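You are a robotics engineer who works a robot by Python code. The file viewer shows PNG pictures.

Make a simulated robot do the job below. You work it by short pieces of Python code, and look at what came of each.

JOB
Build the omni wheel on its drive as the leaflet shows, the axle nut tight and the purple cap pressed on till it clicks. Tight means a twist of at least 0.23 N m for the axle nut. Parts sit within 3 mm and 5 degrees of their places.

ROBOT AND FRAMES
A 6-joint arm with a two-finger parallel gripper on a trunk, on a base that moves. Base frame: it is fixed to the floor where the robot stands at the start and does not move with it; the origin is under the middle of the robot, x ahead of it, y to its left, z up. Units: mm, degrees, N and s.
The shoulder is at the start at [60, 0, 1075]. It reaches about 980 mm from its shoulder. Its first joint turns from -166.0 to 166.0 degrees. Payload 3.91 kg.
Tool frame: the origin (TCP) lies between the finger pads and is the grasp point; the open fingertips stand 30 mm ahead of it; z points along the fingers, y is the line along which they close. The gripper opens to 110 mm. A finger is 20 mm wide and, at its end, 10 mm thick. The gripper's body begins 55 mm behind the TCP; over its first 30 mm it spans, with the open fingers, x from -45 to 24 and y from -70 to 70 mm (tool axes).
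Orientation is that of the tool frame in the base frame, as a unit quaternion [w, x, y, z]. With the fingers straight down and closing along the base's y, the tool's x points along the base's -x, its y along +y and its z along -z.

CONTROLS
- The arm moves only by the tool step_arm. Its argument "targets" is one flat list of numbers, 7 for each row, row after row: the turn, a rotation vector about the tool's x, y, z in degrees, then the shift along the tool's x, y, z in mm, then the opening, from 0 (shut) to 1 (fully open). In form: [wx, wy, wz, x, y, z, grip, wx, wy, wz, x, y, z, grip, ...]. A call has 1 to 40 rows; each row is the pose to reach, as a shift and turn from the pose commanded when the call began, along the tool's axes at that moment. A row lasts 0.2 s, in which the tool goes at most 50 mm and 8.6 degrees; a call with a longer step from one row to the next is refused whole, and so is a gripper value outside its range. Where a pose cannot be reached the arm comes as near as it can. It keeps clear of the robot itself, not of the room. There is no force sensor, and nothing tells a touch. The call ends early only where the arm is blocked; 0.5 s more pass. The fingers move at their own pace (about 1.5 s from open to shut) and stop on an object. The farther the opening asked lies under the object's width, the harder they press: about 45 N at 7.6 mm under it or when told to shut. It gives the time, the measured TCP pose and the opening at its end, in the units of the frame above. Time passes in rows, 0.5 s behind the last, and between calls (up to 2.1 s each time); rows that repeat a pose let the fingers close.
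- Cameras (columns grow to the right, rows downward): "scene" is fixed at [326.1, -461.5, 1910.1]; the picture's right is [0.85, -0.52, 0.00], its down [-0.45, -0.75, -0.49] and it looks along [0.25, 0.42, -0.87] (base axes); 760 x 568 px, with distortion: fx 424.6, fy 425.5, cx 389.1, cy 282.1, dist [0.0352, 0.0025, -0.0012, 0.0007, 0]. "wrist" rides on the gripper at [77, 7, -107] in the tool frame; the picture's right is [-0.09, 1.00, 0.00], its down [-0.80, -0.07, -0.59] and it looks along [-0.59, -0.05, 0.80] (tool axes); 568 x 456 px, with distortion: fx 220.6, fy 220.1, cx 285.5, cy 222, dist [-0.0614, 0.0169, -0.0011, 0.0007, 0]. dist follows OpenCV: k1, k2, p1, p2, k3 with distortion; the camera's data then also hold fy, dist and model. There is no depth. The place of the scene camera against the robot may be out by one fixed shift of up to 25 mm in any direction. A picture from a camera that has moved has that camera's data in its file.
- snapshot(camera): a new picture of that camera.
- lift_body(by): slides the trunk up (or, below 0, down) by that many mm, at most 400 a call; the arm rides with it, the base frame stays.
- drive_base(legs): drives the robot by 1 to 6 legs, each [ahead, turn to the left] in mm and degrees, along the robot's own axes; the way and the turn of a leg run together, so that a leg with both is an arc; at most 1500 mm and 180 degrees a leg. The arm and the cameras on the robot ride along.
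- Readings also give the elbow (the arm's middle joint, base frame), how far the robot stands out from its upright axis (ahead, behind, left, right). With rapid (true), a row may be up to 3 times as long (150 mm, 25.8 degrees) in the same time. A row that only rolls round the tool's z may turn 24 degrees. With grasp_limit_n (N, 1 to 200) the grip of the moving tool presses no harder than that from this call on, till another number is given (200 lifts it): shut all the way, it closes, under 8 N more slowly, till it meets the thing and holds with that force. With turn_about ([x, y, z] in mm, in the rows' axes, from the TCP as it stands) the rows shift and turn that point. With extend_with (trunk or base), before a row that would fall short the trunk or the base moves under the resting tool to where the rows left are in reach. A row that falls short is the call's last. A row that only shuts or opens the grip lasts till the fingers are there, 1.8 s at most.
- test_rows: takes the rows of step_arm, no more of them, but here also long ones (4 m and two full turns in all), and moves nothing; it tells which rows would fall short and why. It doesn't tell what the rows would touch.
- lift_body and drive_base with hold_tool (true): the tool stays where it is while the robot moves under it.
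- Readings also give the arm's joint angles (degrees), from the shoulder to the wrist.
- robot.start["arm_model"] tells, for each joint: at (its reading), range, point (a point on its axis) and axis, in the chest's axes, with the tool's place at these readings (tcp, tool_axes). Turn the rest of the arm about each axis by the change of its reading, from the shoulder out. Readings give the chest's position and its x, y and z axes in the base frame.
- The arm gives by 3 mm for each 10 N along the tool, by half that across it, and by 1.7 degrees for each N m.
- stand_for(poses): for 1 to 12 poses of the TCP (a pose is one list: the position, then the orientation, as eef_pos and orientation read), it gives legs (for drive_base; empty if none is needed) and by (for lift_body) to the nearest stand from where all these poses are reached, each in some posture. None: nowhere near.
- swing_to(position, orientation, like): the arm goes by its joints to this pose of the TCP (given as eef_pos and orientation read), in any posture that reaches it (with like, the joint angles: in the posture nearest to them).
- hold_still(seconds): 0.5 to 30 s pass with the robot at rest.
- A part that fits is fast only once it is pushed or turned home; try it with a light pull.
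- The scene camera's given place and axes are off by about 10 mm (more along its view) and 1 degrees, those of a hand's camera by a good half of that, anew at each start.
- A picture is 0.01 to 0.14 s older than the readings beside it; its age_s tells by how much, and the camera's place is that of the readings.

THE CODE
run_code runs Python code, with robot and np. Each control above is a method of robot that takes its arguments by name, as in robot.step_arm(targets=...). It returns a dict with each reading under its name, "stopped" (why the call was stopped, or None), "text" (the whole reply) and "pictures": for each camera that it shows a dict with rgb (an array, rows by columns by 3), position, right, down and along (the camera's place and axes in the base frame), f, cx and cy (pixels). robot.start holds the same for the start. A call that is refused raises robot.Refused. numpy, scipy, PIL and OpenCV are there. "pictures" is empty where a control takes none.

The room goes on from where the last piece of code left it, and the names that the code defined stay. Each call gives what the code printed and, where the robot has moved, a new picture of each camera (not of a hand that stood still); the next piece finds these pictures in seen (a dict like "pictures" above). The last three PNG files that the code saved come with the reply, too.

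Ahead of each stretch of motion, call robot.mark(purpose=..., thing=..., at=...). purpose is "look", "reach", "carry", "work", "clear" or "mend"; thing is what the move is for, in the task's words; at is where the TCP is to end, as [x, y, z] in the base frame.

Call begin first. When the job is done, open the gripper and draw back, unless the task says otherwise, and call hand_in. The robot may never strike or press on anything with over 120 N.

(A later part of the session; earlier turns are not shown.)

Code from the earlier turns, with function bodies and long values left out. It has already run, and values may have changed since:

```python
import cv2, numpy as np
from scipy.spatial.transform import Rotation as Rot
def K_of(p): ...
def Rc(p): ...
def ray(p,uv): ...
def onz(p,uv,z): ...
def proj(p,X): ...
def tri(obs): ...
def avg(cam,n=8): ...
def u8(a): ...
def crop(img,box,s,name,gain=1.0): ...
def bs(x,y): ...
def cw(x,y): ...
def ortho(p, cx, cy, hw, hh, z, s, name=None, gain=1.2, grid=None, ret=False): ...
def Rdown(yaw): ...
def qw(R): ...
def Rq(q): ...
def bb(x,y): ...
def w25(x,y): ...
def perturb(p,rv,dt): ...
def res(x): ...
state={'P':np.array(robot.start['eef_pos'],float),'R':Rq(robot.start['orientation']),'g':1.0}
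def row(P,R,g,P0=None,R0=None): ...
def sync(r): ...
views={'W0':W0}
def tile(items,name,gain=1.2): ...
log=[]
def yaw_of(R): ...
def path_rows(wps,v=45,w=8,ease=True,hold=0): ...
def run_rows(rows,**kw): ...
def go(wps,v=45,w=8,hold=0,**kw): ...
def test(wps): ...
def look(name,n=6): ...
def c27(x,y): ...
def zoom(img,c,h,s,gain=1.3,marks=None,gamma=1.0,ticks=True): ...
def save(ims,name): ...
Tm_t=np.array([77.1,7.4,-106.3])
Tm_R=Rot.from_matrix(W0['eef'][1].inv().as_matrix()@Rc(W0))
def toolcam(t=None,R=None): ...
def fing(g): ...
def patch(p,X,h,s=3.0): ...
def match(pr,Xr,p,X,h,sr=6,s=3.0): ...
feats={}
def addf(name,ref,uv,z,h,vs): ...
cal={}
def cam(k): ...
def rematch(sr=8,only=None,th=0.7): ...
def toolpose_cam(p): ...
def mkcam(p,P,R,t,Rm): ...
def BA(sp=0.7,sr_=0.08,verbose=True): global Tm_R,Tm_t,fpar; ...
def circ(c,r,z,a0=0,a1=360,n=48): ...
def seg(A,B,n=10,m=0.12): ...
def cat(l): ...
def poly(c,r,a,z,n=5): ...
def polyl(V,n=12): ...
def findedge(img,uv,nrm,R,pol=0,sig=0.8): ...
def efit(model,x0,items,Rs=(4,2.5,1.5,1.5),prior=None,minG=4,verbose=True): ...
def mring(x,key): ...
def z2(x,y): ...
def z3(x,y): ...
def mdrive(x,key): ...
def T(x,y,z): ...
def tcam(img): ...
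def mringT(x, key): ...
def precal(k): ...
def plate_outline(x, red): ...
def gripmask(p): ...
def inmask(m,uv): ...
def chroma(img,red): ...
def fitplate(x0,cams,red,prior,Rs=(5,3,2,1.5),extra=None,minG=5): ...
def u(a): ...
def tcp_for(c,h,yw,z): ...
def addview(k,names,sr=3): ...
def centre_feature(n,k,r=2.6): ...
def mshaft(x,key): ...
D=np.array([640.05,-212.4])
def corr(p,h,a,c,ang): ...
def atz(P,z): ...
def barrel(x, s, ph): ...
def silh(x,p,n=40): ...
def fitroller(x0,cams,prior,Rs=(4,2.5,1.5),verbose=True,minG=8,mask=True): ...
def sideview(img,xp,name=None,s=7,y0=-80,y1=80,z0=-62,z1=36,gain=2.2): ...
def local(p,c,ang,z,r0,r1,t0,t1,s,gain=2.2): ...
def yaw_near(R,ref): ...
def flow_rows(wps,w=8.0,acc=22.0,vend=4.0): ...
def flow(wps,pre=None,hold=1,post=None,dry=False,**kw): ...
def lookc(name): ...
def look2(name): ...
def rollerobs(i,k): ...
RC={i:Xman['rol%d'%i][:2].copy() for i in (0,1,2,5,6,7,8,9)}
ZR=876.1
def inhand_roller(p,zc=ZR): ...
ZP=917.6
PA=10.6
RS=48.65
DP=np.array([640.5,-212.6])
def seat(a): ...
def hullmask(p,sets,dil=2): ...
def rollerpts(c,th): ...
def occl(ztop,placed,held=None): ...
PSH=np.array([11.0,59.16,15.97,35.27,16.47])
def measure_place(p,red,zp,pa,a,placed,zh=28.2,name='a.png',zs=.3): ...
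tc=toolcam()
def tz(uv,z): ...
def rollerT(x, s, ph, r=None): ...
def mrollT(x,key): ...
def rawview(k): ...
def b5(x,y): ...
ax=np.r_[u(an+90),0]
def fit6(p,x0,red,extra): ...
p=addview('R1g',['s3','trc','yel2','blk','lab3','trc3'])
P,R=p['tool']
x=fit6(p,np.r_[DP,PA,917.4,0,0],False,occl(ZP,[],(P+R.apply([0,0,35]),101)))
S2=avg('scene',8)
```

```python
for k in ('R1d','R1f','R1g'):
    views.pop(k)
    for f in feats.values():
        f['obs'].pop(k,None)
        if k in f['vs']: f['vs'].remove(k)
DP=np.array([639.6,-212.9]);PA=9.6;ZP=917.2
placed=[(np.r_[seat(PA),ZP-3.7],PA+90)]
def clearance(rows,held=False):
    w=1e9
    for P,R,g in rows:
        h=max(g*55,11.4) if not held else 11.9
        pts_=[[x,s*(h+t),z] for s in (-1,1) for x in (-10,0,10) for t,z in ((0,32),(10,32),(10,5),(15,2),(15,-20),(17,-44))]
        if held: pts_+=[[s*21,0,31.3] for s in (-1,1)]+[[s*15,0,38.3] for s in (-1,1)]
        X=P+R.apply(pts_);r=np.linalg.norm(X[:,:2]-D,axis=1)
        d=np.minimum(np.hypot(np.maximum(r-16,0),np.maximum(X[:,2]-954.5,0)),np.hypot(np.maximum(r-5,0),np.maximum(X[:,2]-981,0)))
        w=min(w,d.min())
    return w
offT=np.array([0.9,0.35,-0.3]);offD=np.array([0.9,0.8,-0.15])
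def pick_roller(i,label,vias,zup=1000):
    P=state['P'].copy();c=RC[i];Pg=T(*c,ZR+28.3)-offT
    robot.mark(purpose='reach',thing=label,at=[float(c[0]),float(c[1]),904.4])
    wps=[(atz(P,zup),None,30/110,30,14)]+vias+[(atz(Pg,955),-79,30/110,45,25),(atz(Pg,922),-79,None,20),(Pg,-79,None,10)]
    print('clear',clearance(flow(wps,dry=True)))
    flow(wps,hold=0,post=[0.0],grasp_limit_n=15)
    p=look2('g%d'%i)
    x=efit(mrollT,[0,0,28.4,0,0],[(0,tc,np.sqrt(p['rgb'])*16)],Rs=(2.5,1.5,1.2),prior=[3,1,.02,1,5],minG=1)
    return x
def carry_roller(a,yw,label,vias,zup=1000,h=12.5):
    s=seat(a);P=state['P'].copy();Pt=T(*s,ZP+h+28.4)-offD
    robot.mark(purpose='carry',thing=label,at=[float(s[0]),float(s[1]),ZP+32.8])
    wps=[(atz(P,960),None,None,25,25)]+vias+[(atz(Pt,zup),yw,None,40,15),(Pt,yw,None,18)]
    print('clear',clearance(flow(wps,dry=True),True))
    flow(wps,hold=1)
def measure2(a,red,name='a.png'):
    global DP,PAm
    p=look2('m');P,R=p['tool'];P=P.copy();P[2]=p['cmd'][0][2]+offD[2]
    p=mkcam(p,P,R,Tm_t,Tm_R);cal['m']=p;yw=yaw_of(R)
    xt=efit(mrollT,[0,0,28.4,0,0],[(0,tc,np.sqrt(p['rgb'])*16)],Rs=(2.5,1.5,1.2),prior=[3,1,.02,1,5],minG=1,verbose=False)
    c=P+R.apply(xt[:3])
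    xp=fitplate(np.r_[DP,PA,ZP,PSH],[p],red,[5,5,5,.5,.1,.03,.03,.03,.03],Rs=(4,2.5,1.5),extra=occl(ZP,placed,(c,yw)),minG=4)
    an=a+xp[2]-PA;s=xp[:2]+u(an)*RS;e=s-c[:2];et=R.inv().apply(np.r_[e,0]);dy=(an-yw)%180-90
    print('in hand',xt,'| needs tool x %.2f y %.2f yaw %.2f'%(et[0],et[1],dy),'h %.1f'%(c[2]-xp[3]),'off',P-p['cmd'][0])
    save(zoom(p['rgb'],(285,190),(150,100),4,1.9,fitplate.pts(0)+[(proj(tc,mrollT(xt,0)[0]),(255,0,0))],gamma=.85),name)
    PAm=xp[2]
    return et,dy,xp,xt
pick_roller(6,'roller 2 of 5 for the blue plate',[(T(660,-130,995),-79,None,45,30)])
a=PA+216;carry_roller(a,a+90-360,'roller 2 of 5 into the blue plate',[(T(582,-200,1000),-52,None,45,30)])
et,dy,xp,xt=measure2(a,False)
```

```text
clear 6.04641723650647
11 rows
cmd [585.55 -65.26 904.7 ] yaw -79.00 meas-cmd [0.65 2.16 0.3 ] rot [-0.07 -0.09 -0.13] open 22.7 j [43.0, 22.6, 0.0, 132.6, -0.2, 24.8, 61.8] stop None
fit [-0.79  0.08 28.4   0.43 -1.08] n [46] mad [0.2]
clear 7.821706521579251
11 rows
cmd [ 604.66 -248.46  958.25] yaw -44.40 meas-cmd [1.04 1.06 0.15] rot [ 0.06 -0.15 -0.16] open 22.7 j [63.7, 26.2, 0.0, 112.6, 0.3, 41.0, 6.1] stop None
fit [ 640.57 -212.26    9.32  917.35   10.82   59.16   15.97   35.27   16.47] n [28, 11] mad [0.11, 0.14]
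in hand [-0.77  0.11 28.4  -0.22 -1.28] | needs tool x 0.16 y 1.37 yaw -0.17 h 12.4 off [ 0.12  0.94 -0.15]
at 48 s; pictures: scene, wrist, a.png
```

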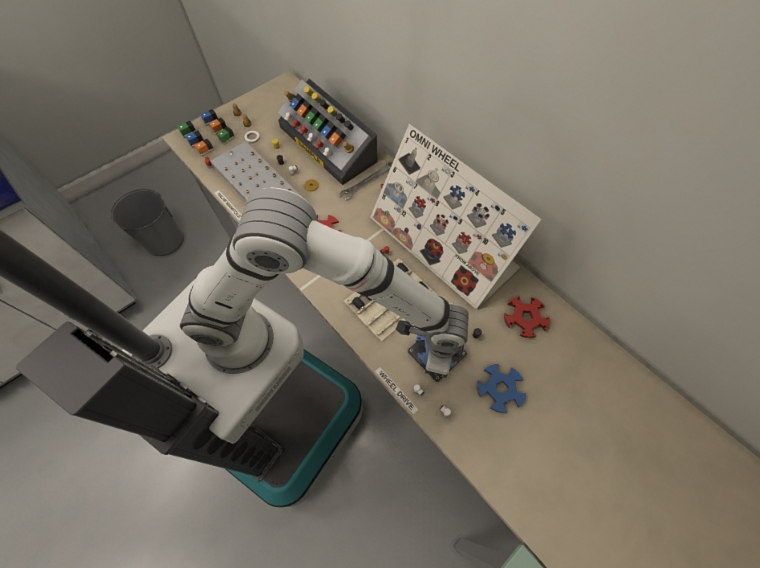

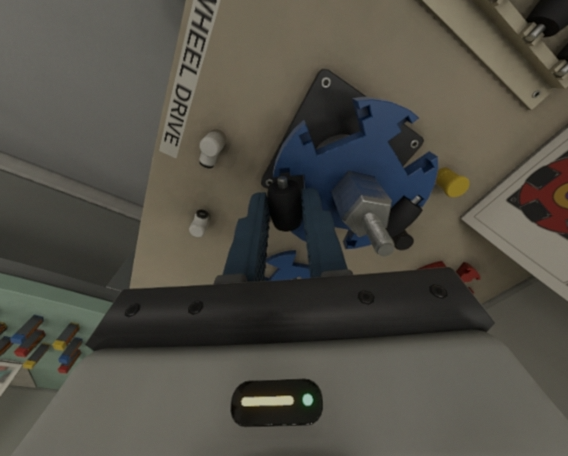

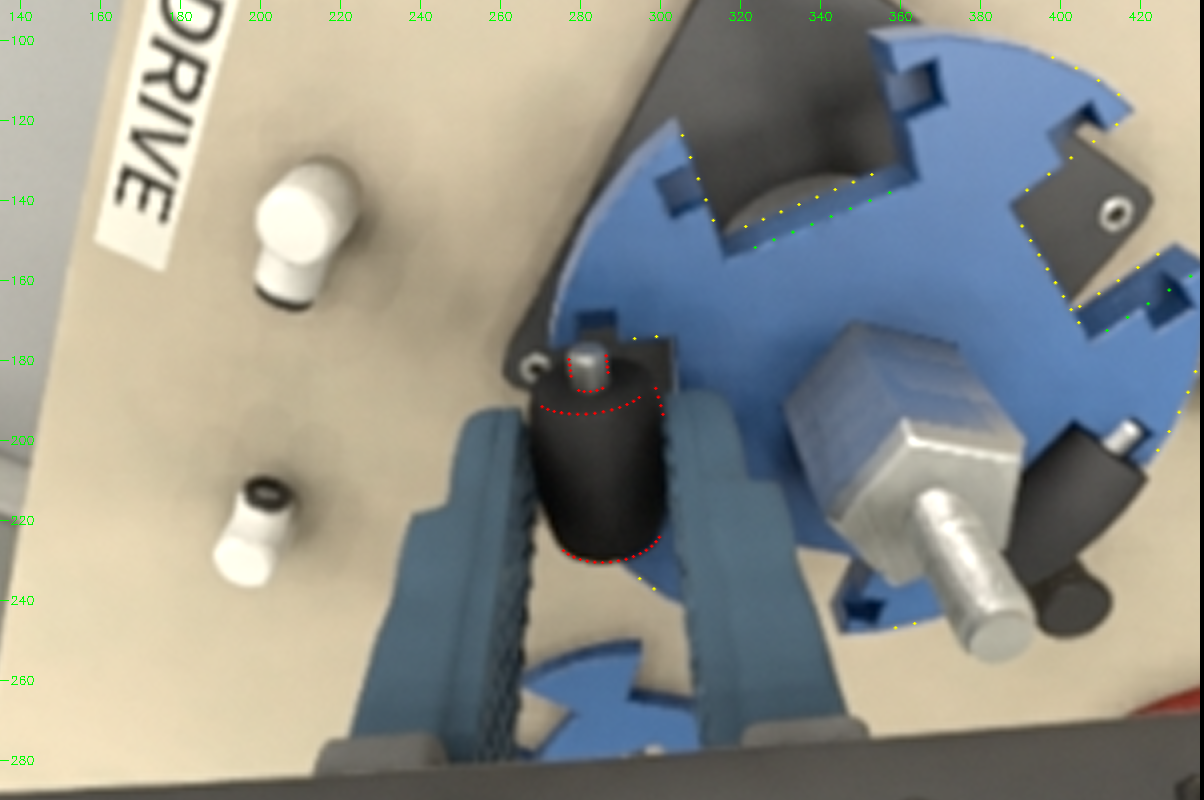

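```python
BX=0.25
def nudge(et,dy,dz=-0.7):
    P=state['P'].copy();v=state['R'].apply([et[0]+BX,et[1],0]);yw=state['yaw']+(dy if abs(dy)>0.6 else 0)
    state['yaw']=yw
    run_rows([(P+np.r_[v[:2],dz],Rdown(yw),state['g'])])
def lower(zt):
    P=state['P'].copy()
    flow([(atz(P,zt),None,None,2.5)],hold=0)
    p=look2('l')
    x=efit(mrollT,[0,0,28.4,0,0],[(0,tc,np.sqrt(p['rgb'])*16)],Rs=(2.5,1.5,1.2),prior=[3,1,.02,1,15],minG=1)
    print('z off',p['tool'][0][2]-zt)
    save(zoom(p['rgb'],(285,195),(60,45),8,2.2,gamma=.8),'b.png')
    return x,p['tool'][0][2]-zt
nudge(et,dy)
et,dy,xp,xt=measure2(a,False)
if abs(et[0]+BX)<0.5 and abs(et[1])<0.6: x,dz=lower(ZP+32.8)
```

```text
cmd [ 605.32 -247.2   957.55] yaw -44.40 meas-cmd [0.78 0.3  1.65] rot [ 0.06 -0.15 -0.16] open 22.7 j [63.6, 26.2, 0.0, 112.7, 0.3, 41.0, 6.3] stop None
fit [ 640.23 -212.02    9.26  916.78   10.82   59.16   15.97   35.27   16.47] n [29, 11] mad [0.11, 0.11]
in hand [-0.77  0.12 28.4  -0.18 -1.11] | needs tool x -0.01 y 0.28 yaw -0.09 h 12.2 off [-0.23  0.84 -0.15]
4 rows
cmd [ 605.32 -247.2   950.  ] yaw -44.40 meas-cmd [ 1.88 -0.6   0.1 ] rot [ 0.17 -0.19 -0.16] open 22.7 j [63.5, 27.1, 0.0, 112.8, 0.3, 40.0, 6.3] stop None
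fit [-0.85  0.14 28.4  -0.43 -0.7 ] n [44] mad [0.22]
z off -0.44883581205851897
at 50 s; pictures: scene, wrist, a.png, b.png
```

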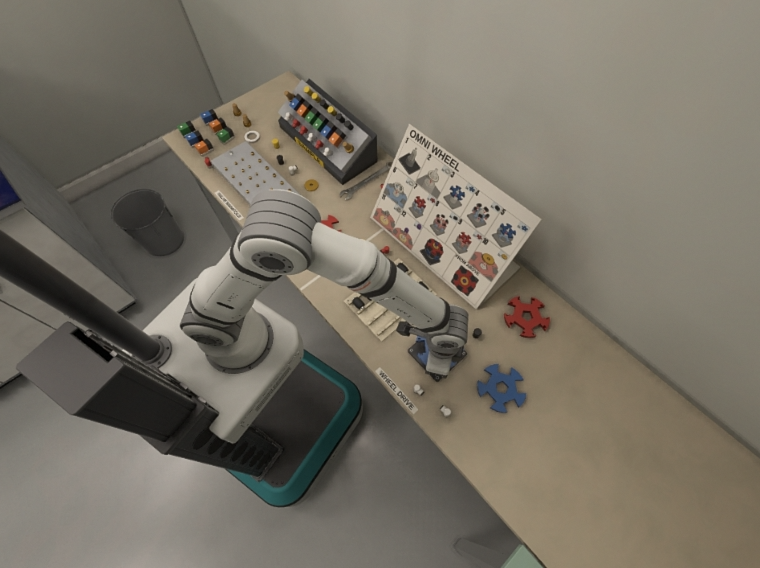

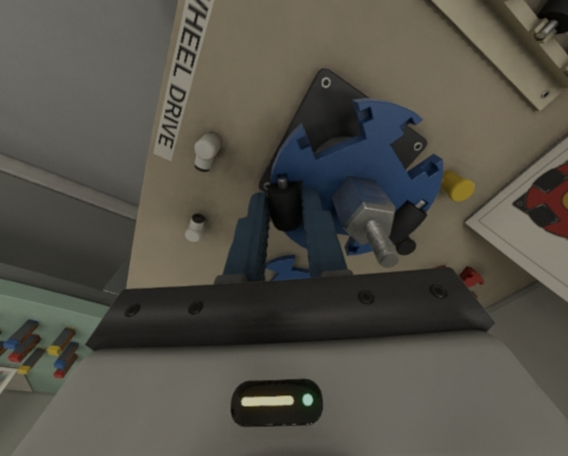

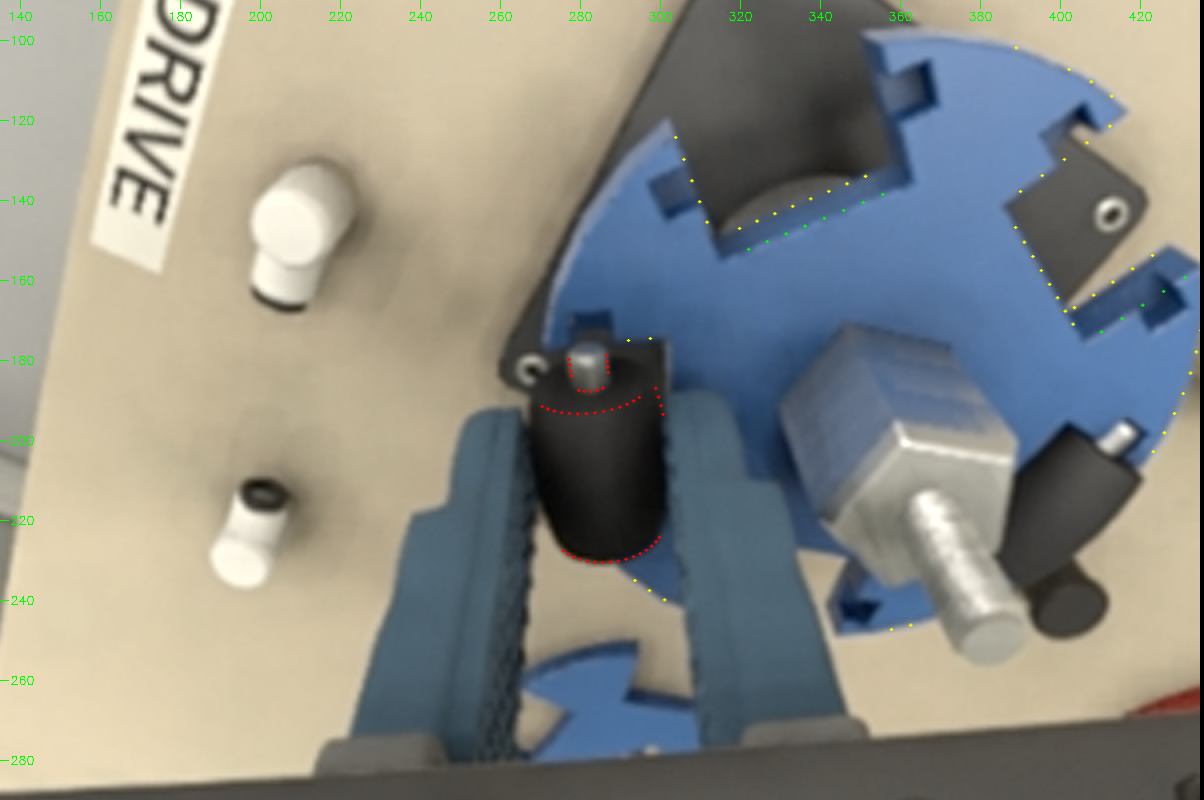

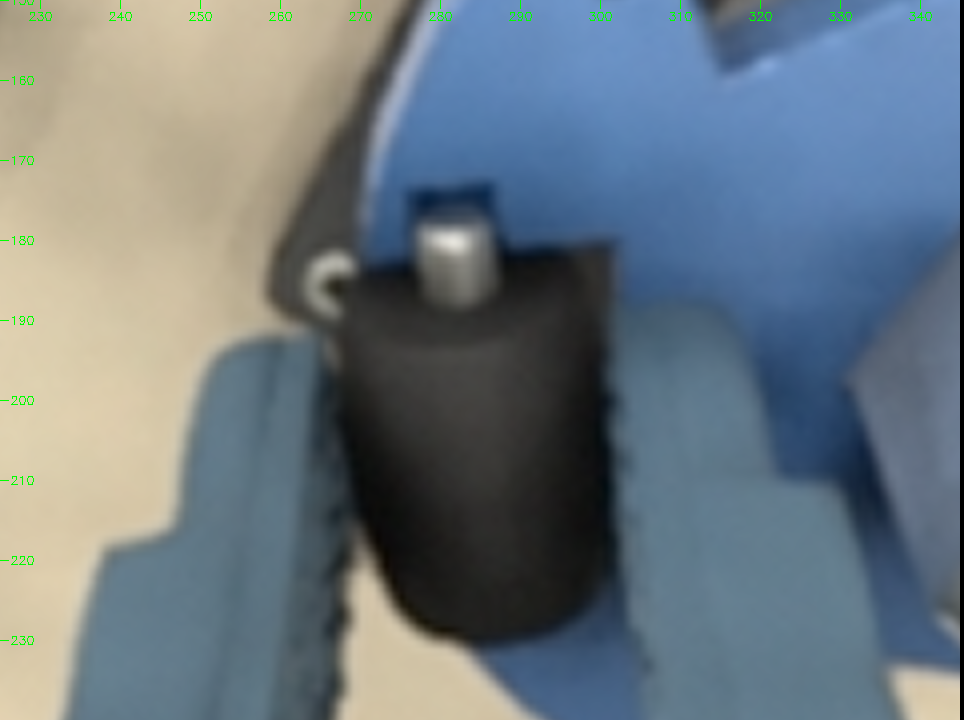

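```python
def release_roller(a):
    run_rows([(state['P'].copy(),state['R'],29/110)])
    p=look2('s')
    x=efit(mrollT,[-0.5,0,36.2,0,0],[(0,tc,np.sqrt(p['rgb'])*16)],Rs=(3.5,2,1.2),prior=[3,1,.02,2,15],minG=1)
    save(zoom(p['rgb'],(285,195),(50,40),7,2.2,[(proj(tc,mrollT(x,0)[0]),(255,0,0))],gamma=.8),'c.png')
    placed.append((np.r_[seat(a),ZP-3.7],a+90))
    return abs(x[0])<2.2 and abs(x[4])<4
def place_loop(a,red=False):
    et,dy,xp,xt=measure2(a,red)
    for it in range(2):
        if abs(et[0]+BX)<0.42 and abs(et[1])<0.6 and abs(dy)<1.6: break
        nudge(et,dy);et,dy,xp,xt=measure2(a,red)
    if abs(et[0]+BX)<0.5 and abs(et[1])<0.7: return lower(ZP+32.8)
ok=release_roller(a);print(ok)
if ok:
    PA=9.3;DP=np.array([640.0,-212.6]);offD=np.array([0.5,0.7,-0.15]);offT=np.array([0.8,0.7,-0.3])
    pick_roller(7,'roller 3 of 5 for the blue plate',[(T(582,-200,1000),-52,None,45,30)])
    a=PA+144;carry_roller(a,a+90-360,'roller 3 of 5 into the blue plate',[(T(600,-160,1000),-112,None,45,30)])
    r_=place_loop(a)
```

```text
cmd [ 605.32 -247.2   950.  ] yaw -44.40 meas-cmd [ 1.88 -0.7   0.2 ] rot [ 0.17 -0.19 -0.16] open 28.6 j [63.5, 27.2, 0.0, 112.7, 0.3, 40.1, 6.2] stop None
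fit [-1.23  1.07 36.2  -1.5   1.85] n [37] mad [0.21]
True
clear 8.508112597401876
11 rows
cmd [623.85 -58.11 904.7 ] yaw -79.00 meas-cmd [2.25 2.01 1.  ] rot [ 0.09 -0.07 -0.13] open 22.5 j [40.6, 25.5, 0.0, 126.5, 0.1, 27.9, 63.9] stop None
fit [ 0.44  0.27 28.4   1.05 -1.49] n [46] mad [0.25]
clear 6.117883700046067
11 rows
cmd [ 596.04 -191.44  958.25] yaw -116.70 meas-cmd [3.46 2.04 0.35] rot [-0.08  0.35  0.04] open 22.5 j [58.4, 22.1, 0.0, 119.7, -0.1, 38.4, 83.8] stop None
fit [ 641.49 -211.76   10.32  916.73   10.99   59.16   15.97   35.27   16.47] n [23, 9] mad [0.11, 0.25]
in hand [ 0.33  0.02 28.4   0.18 -0.92] | needs tool x -1.91 y 0.17 yaw 0.93 h 13.0 off [ 2.29  2.21 -0.15]
cmd [ 595.44 -193.    957.55] yaw -115.77 meas-cmd [1.76 2.6  0.25] rot [ 0.13  0.22 -0.13] open 22.5 j [58.5, 22.2, 0.0, 119.8, -0.2, 38.2, 82.8] stop None
fit [ 641.07 -211.32   10.71  917.19   11.     59.16   15.97   35.27   16.47] n [24, 8] mad [0.11, 0.1]
in hand [ 0.34  0.04 28.4   0.16 -0.68] | needs tool x -0.60 y 0.53 yaw 0.45 h 11.8 off [ 1.35  2.93 -0.15]
4 rows
cmd [ 595.44 -193.    950.  ] yaw -115.77 meas-cmd [2.16 1.4  0.1 ] rot [0.13 0.22 0.03] open 22.5 j [58.6, 23.1, 0.0, 120.0, -0.2, 37.2, 82.7] stop None
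fit [ 0.29  0.06 28.4  -0.05 -0.41] n [46] mad [0.18]
z off -0.1779824781538082
at 58 s; pictures: scene, wrist, c.png, a.png, b.png
```

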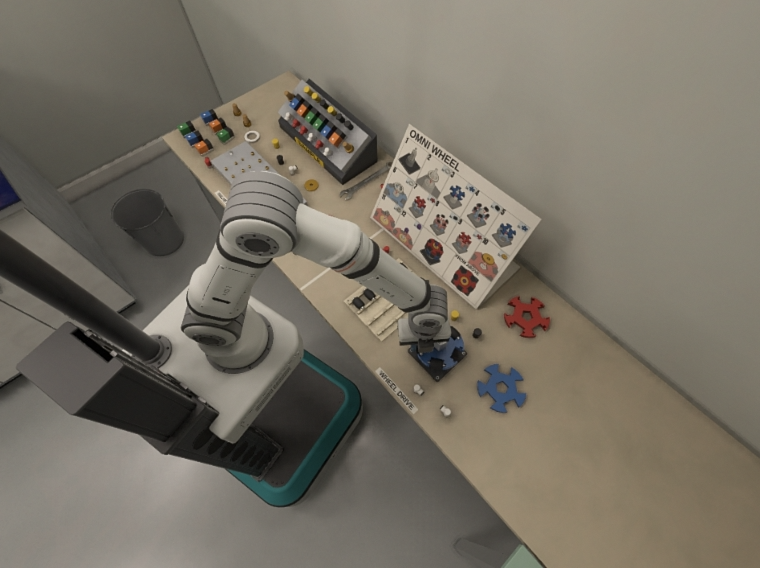

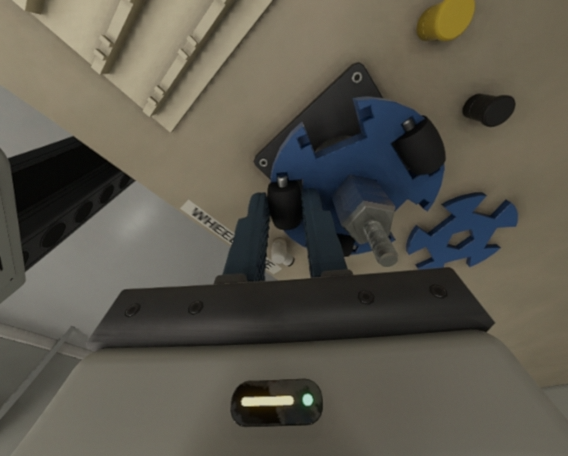

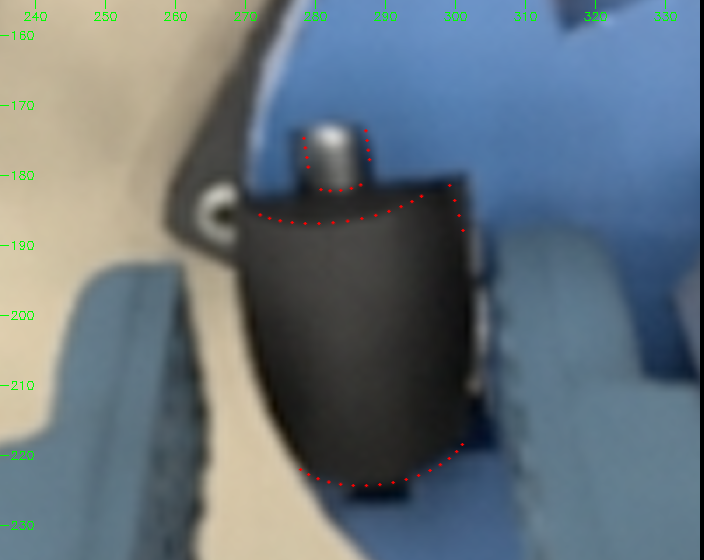

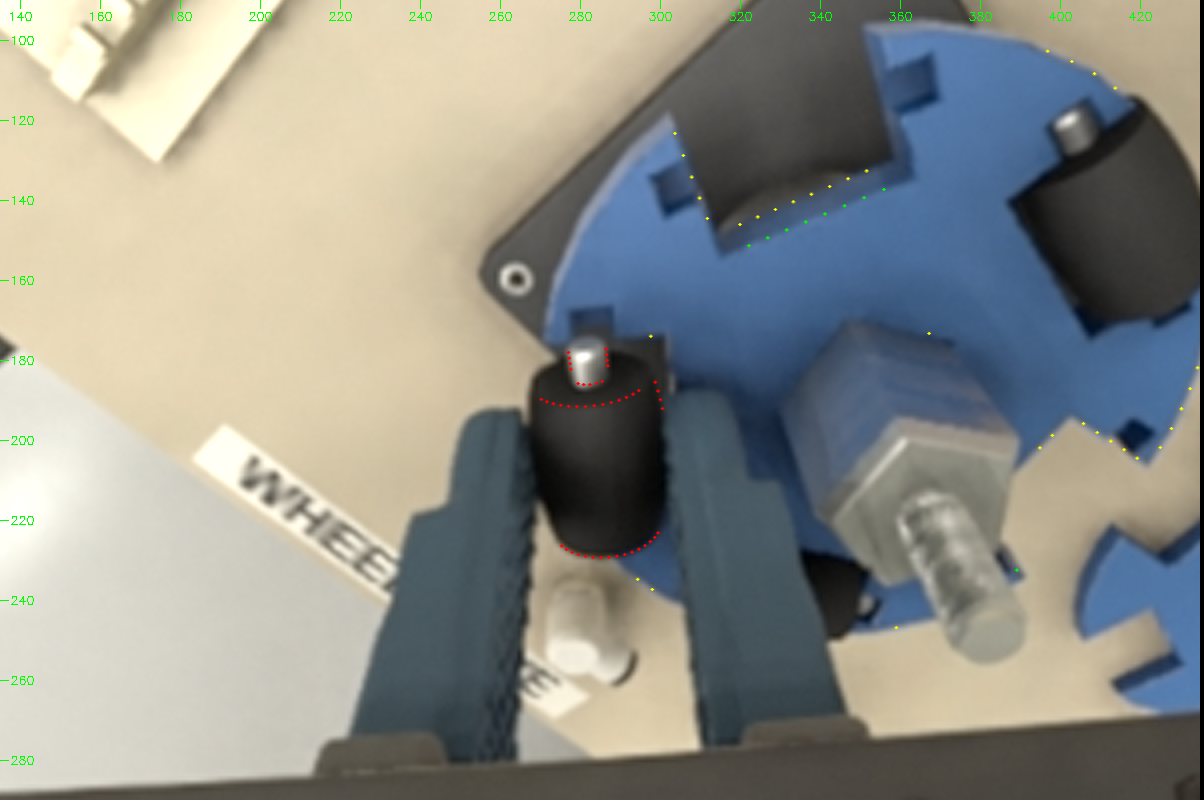

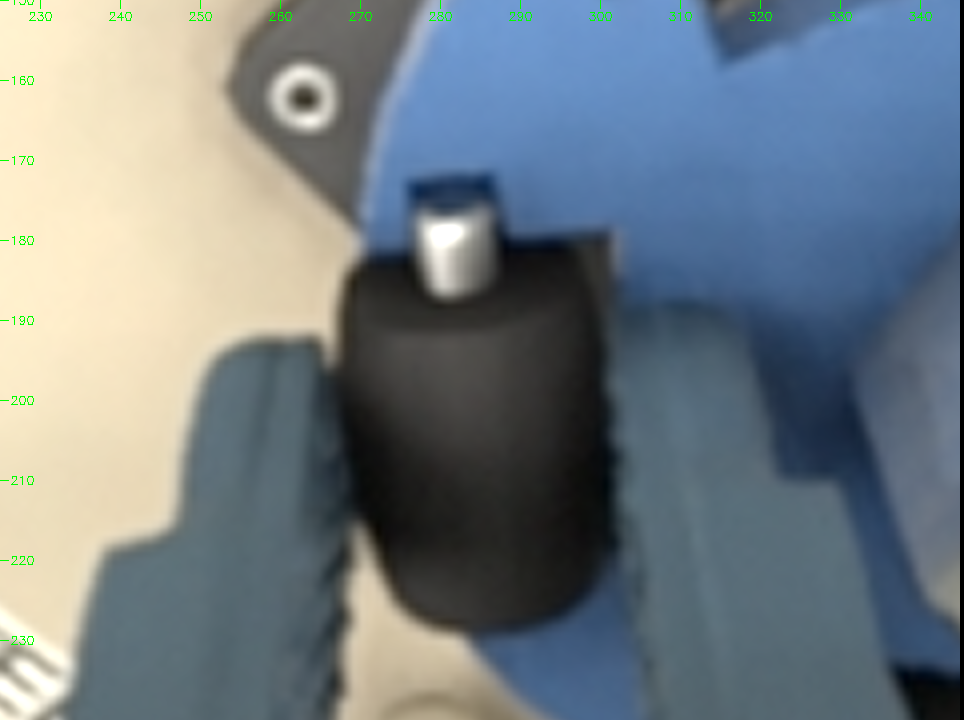

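```python
ok=release_roller(a);print(ok)
if ok:
    PA=10.2;DP=np.array([640.2,-212.4]);offD=np.array([1.2,1.2,-0.15]);offT=np.array([1.2,1.2,-0.2])
    pick_roller(8,'roller 4 of 5 for the blue plate',[(T(605,-150,995),-108,None,45,30)])
    a=PA+72;carry_roller(a,a-90,'roller 4 of 5 into the blue plate',[(T(652,-120,985),-20,None,45,30)],zup=985)
    r_=place_loop(a)
```

```text
cmd [ 595.44 -193.    950.  ] yaw -115.77 meas-cmd [ 0.86 -0.1  -0.8 ] rot [0.13 0.22 0.03] open 28.5 j [58.8, 23.1, 0.0, 119.9, -0.2, 37.2, 82.5] stop None
fit [-0.31  0.5  36.2  -1.66  2.32] n [46] mad [0.22]
True
clear 8.032957408184284
11 rows
cmd [663.81 -50.79 904.6 ] yaw -79.00 meas-cmd [1.09 1.09 0.7 ] rot [ 0.07  0.09 -0.04] open 22.6 j [38.4, 29.0, 0.0, 119.8, 0.2, 31.3, 65.7] stop None
fit [ 0.8   0.29 28.4   1.21 -0.54] n [46] mad [0.21]
clear 4.770054215863783
14 rows
cmd [ 645.6  -165.4   958.25] yaw -7.80 meas-cmd [ 0.9   1.1  -0.25] rot [ 0.23 -0.02 -0.11] open 22.6 j [52.6, 25.1, 0.0, 114.5, 0.1, 40.4, -19.3] stop None
fit [ 641.26 -213.91   11.54  916.67   10.98   59.16   15.98   35.27   16.47] n [22, 10] mad [0.14, 0.17]
in hand [ 0.66 -0.12 28.4   0.29 -0.71] | needs tool x -0.97 y -0.62 yaw 1.49 h 13.0 off [ 0.91  0.61 -0.15]
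cmd [ 646.23 -166.12  957.55] yaw -6.31 meas-cmd [0.87 1.32 1.15] rot [ 0.11 -0.01 -0.11] open 22.6 j [52.6, 25.3, 0.0, 114.3, 0.1, 40.4, -20.9] stop None
fit [ 640.94 -213.8    11.71  916.41   11.     59.16   15.98   35.27   16.47] n [20, 11] mad [0.09, 0.27]
in hand [ 0.66 -0.12 28.4   0.17 -0.44] | needs tool x -0.06 y 0.41 yaw 0.06 h 12.6 off [ 0.57  0.35 -0.15]
4 rows
cmd [ 646.23 -166.12  950.  ] yaw -6.31 meas-cmd [1.57 0.62 2.6 ] rot [ 0.1  -0.35 -0.11] open 22.7 j [52.7, 25.8, 0.0, 114.5, 0.4, 39.5, -21.2] stop None
fit [ 0.14 -0.07 28.4   0.44 -1.46] n [42] mad [0.22]
z off 1.9925423290549134
at 67 s; pictures: scene, wrist, c.png, a.png, b.png
```

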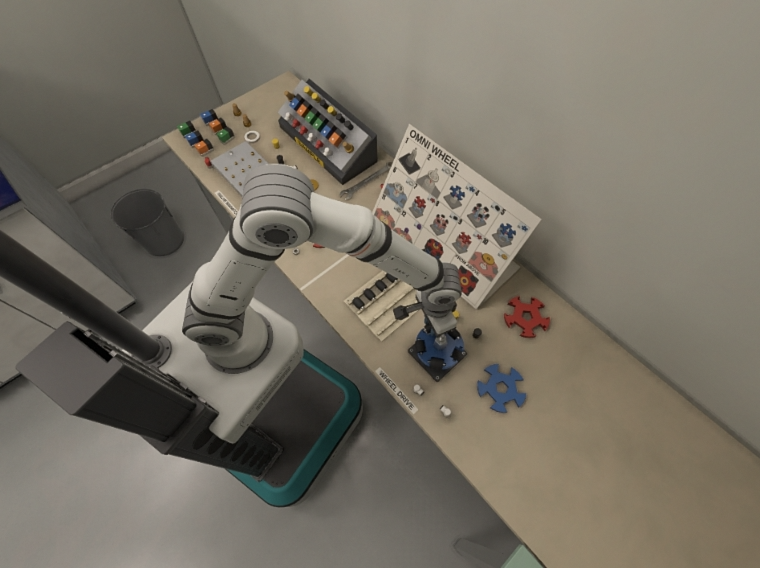

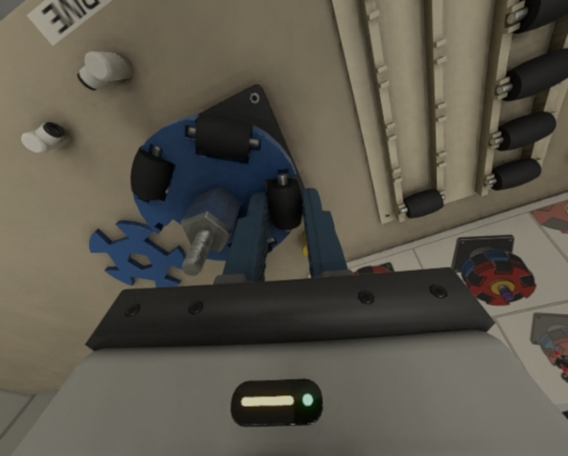

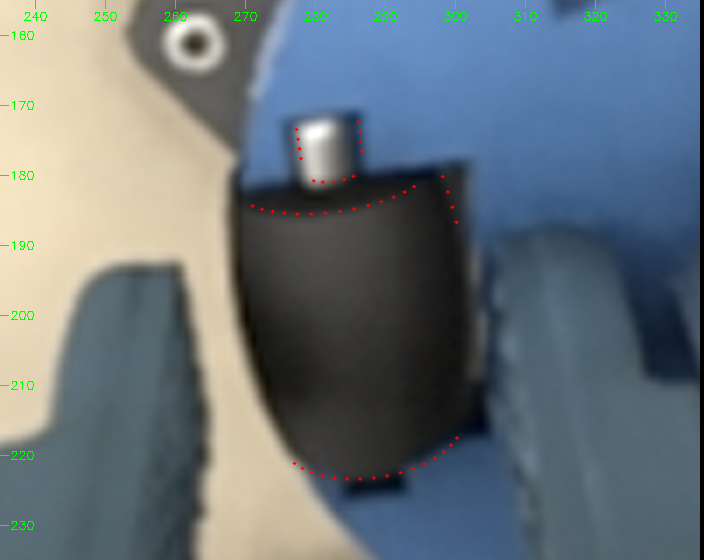

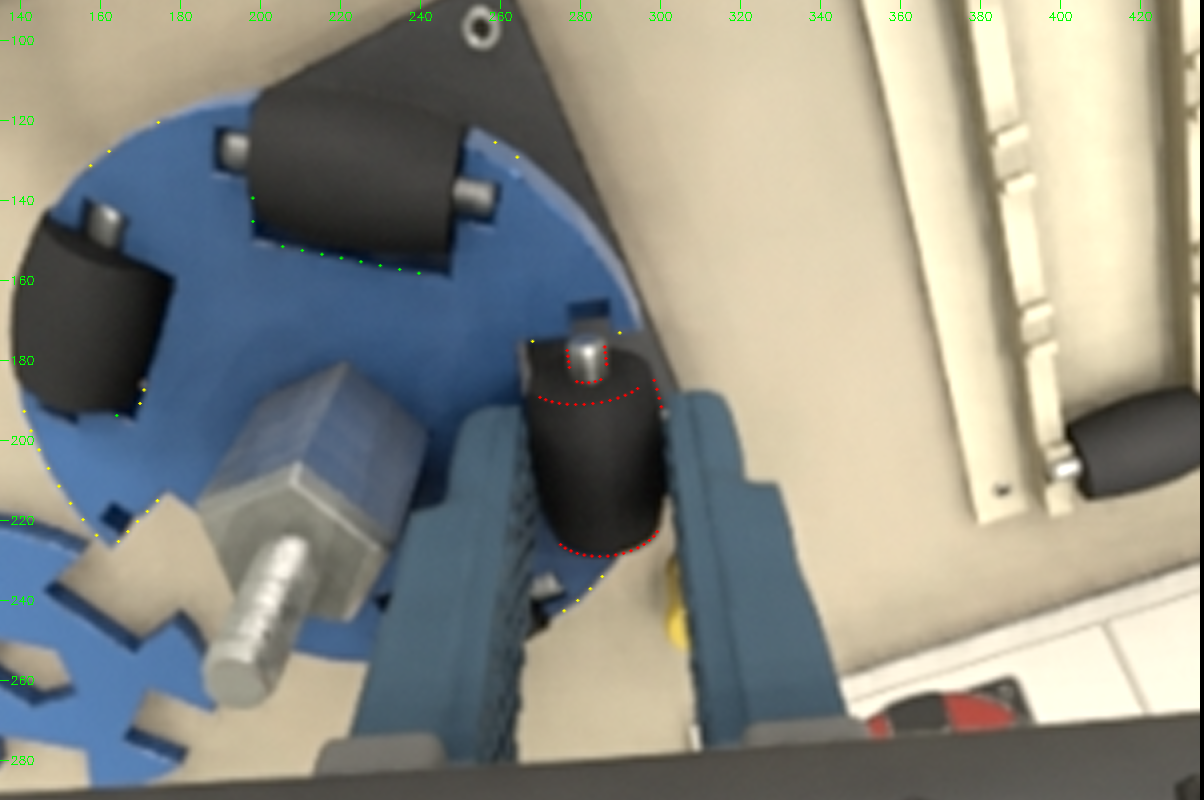

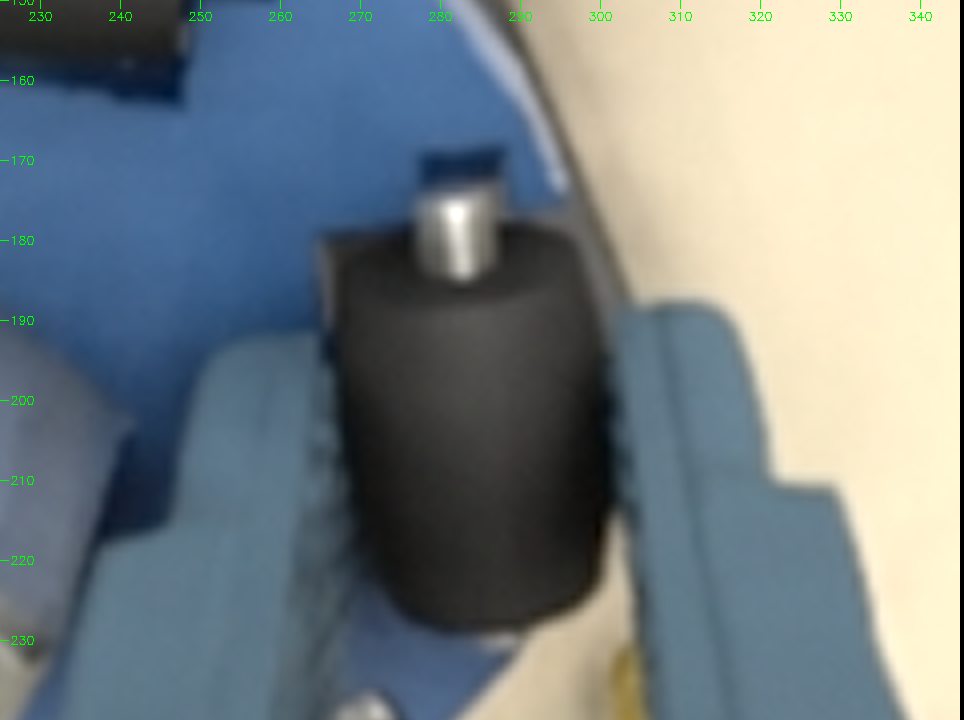

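```python
def relstate(p,a,red=False,t0=0):
    P,R=p['tool'];yw=yaw_of(R)
    xt=efit(mrollT,[0.5,0,28.4,0,t0],[(0,tc,np.sqrt(p['rgb'])*16)],Rs=(2.5,1.5,1.2),prior=[3,1,.02,1,20],minG=1)
    x=fit6(p,np.r_[DP,PA,ZP,0,0],red,occl(ZP,placed,(P+R.apply(xt[:3]),yw)))
    Rm=Rot.from_rotvec(np.radians([x[4],x[5],0]))*Rot.from_euler('z',x[2]+a-PA,degrees=True);C=T(x[0],x[1],x[3])
    f=lambda X: Rm.inv().apply(P+R.apply(X)-C)
    print('centre',f(xt[:3]),'far bottom',f(rollerT(xt,-15,np.array([180.]))[0][0]),'near bottom',f(rollerT(xt,15,np.array([180.]))[0][0]))
    return xt
relstate(cal['m'],a);xt=relstate(cal['l'],a,t0=6)
save([zoom(cal[k]['rgb'],(283,200),(25,40),10,2.4,[(proj(tc,mrollT(xt,0)[0]),(255,0,0))] if k=='l' else None,gamma=.8) for k in ('m','l')],'b.png')
```

```text
fit [ 0.66 -0.12 28.4   0.17 -0.44] n [47] mad [0.16]
fit [ 640.95 -214.23   11.93  916.27    0.43   -0.52] n [20, 12] mad [0.15, 0.3]
centre [48.77 -0.18 12.32] far bottom [ 48.56 -15.03   2.11] near bottom [48.8  14.96  2.53]
fit [ 0.5  -0.13 28.4   0.25  6.22] n [47] mad [0.1]
fit [ 641.59 -213.97   10.9   917.06   -2.71    1.12] n [22, 10] mad [0.15, 0.15]
centre [47.99  0.9   8.9 ] far bottom [ 48.52 -15.24   0.88] near bottom [48.51 14.52 -2.9 ]
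at 67 s; pictures: b.png
```

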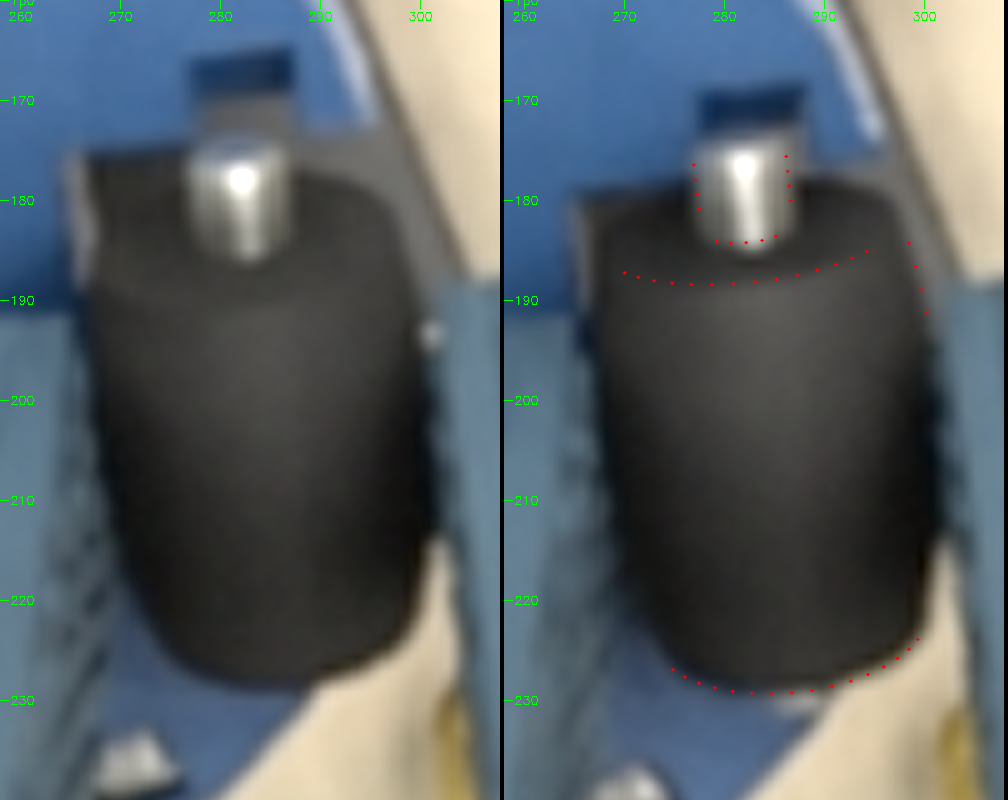

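```python
robot.mark(purpose='mend',thing='roller 4 of 5 caught on the notch edge',at=[646.5,-165,950])
P=state['P'].copy();v=state['R'].apply([1.2,0.3,0]);v[2]=0
flow([(atz(P,954.6),None,None,5),(atz(P+v,955),None,None,1.5),(atz(P+v,950),None,None,2.5)],hold=0)
p=look2('l');xt=relstate(p,a,t0=6);print(p['tool'][0]-state['P'])
save(zoom(p['rgb'],(285,195),(60,45),8,2.2,gamma=.8),'b.png')
```

```text
4 rows
cmd [ 645.07 -165.69  950.  ] yaw -6.31 meas-cmd [1.23 0.49 2.  ] rot [ 0.22 -0.13 -0.11] open 22.6 j [52.7, 25.9, 0.0, 114.8, 0.1, 39.3, -21.0] stop None
fit [ 0.41 -0.13 28.4   0.28  7.2 ] n [47] mad [0.16]
fit [ 641.58 -213.45   10.92  917.44    0.11   -0.47] n [21, 10] mad [0.11, 0.16]
centre [48.22  1.65  5.31] far bottom [ 48.28 -14.42  -2.85] near bottom [48.1  15.37 -6.4 ]
[1.17 0.38 1.28]
at 68 s; pictures: scene, wrist, b.png
```

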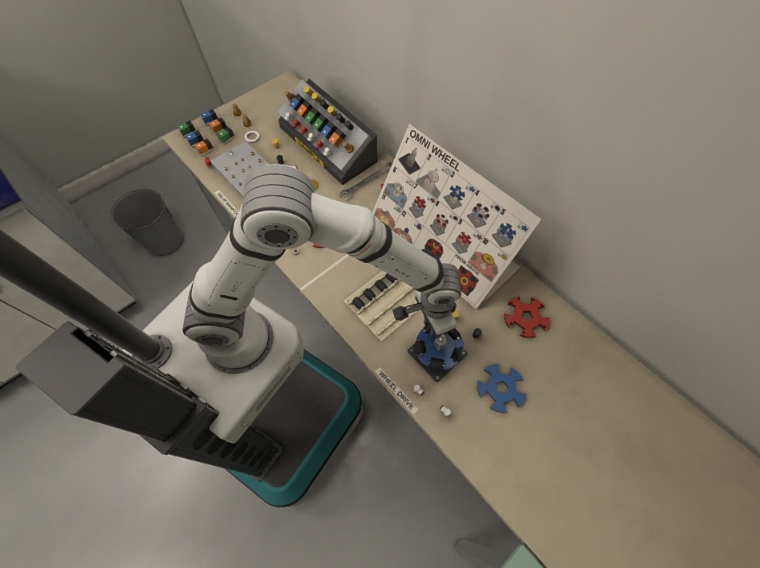

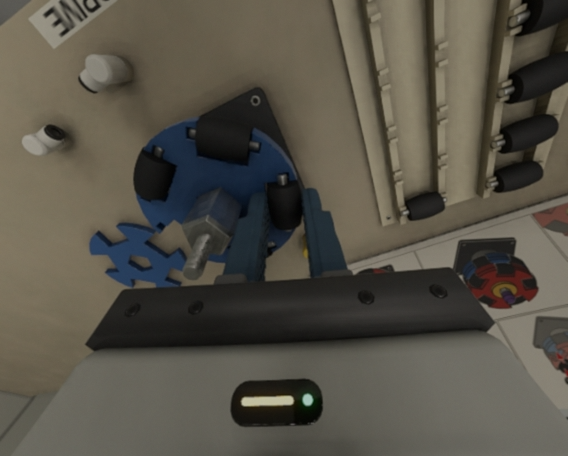

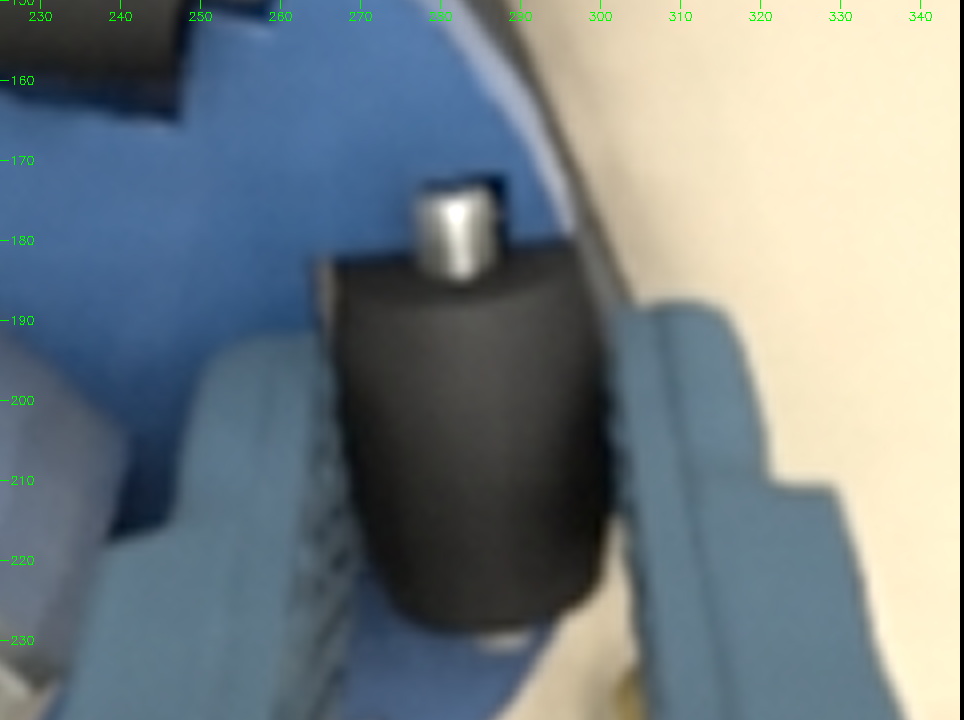

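```python
P=state['P'].copy();v=state['R'].apply([-0.8,0.3,0]);v[2]=0
run_rows([(P+v,state['R'],state['g'])])
ok=release_roller(a);print(ok)
```

```text
cmd [ 645.9  -165.48  950.  ] yaw -6.31 meas-cmd [ 0.5  -0.72  0.1 ] rot [ 0.22 -0.13 -0.11] open 22.6 j [52.7, 26.0, 0.0, 114.8, 0.1, 39.3, -20.9] stop None
cmd [ 645.9  -165.48  950.  ] yaw -6.31 meas-cmd [ 0.6  -0.72 -0.2 ] rot [ 0.22 -0.13 -0.23] open 28.4 j [52.7, 26.0, 0.0, 114.8, 0.1, 39.3, -20.9] stop None
fit [-1.29  0.13 36.2  -0.29  1.68] n [45] mad [0.19]
True
at 69 s; pictures: scene, wrist, c.png
```

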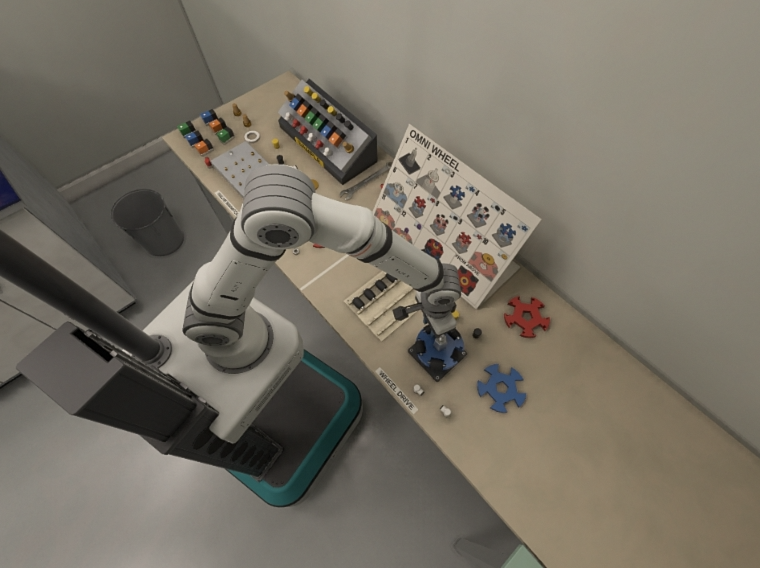

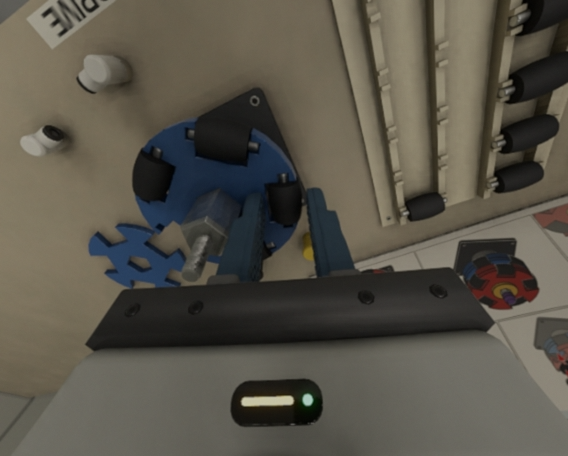

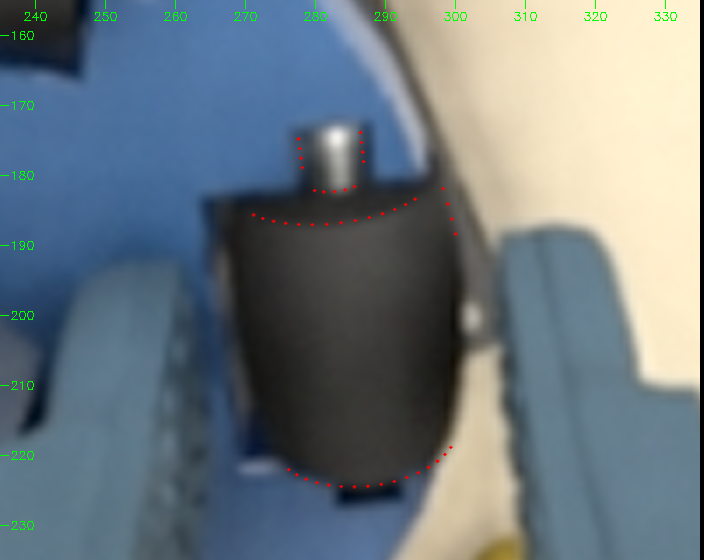

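```python
BX=0.75
def carry_roller(a,yw,label,vias,xin,zup=1000,h=12.8):
    s=seat(a);P=state['P'].copy();v=Rdown(yw).apply([BX-xin+0.1,0,0]);Pt=T(*(s+v[:2]),ZP+h+28.4)-offD
    robot.mark(purpose='carry',thing=label,at=[float(s[0]),float(s[1]),ZP+32.8])
    wps=[(atz(P,960),None,None,25,25)]+vias+[(atz(Pt,zup),yw,None,40,15),(Pt,yw,None,18)]
    print('clear',clearance(flow(wps,dry=True),True))
    flow(wps,hold=1)
PA=11.0;DP=np.array([640.3,-212.7]);offD=np.array([1.0,1.0,-0.15]);offT=np.array([1.0,0.8,-0.2])
xg=pick_roller(9,'roller 5 of 5 for the blue plate',[(T(670,-110,985),-45,None,45,30)],zup=980)
a=PA+288;carry_roller(a,a-90-360,'roller 5 of 5 into the blue plate',[(T(702,-235,1000),-140,None,45,30)],xg[0])
r_=place_loop(a)
```

```text
clear 6.537636935135232
15 rows
cmd [703.49 -42.67 904.6 ] yaw -79.00 meas-cmd [0.41 0.47 1.2 ] rot [0.06 0.25 0.2 ] open 22.7 j [36.4, 32.4, 0.0, 112.8, 0.1, 35.0, 67.9] stop None
fit [ 0.73  0.14 28.4   0.37 -1.27] n [46] mad [0.2]
clear 6.866890953518168
15 rows
cmd [ 662.99 -256.19  958.55] yaw -151.00 meas-cmd [0.71 0.59 0.75] rot [-0.06  0.22 -0.04] open 22.7 j [60.4, 31.9, 0.0, 102.2, -0.3, 46.0, 116.3] stop None
fit [ 639.35 -211.61   11.38  916.96   11.     59.16   15.97   35.26   16.47] n [16, 8] mad [0.19, 0.14]
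in hand [ 0.55 -0.25 28.4   0.75 -1.29] | needs tool x -0.04 y -1.19 yaw 0.41 h 13.0 off [ 0.58  0.69 -0.15]
cmd [ 663.03 -254.81  957.85] yaw -151.00 meas-cmd [ 1.07 -0.29  0.65] rot [-0.06  0.22 -0.04] open 22.7 j [60.3, 31.9, 0.0, 102.4, -0.3, 45.8, 116.4] stop None
fit [ 639.99 -211.97   11.2   916.93   11.     59.16   15.97   35.27   16.47] n [15, 6] mad [0.18, 0.13]
in hand [ 0.52 -0.23 28.4   0.63 -1.42] | needs tool x -0.61 y 0.06 yaw 0.33 h 12.4 off [ 0.95  0.33 -0.15]
4 rows
cmd [ 663.03 -254.81  950.  ] yaw -151.00 meas-cmd [0.97 0.71 0.7 ] rot [-0.06  0.22 -0.04] open 22.7 j [60.3, 32.6, 0.0, 102.6, -0.3, 44.9, 116.4] stop None
fit [ 0.46 -0.21 28.4   0.99 -0.64] n [46] mad [0.19]
z off 0.0794525930450618
at 78 s; pictures: scene, wrist, a.png, b.png
```

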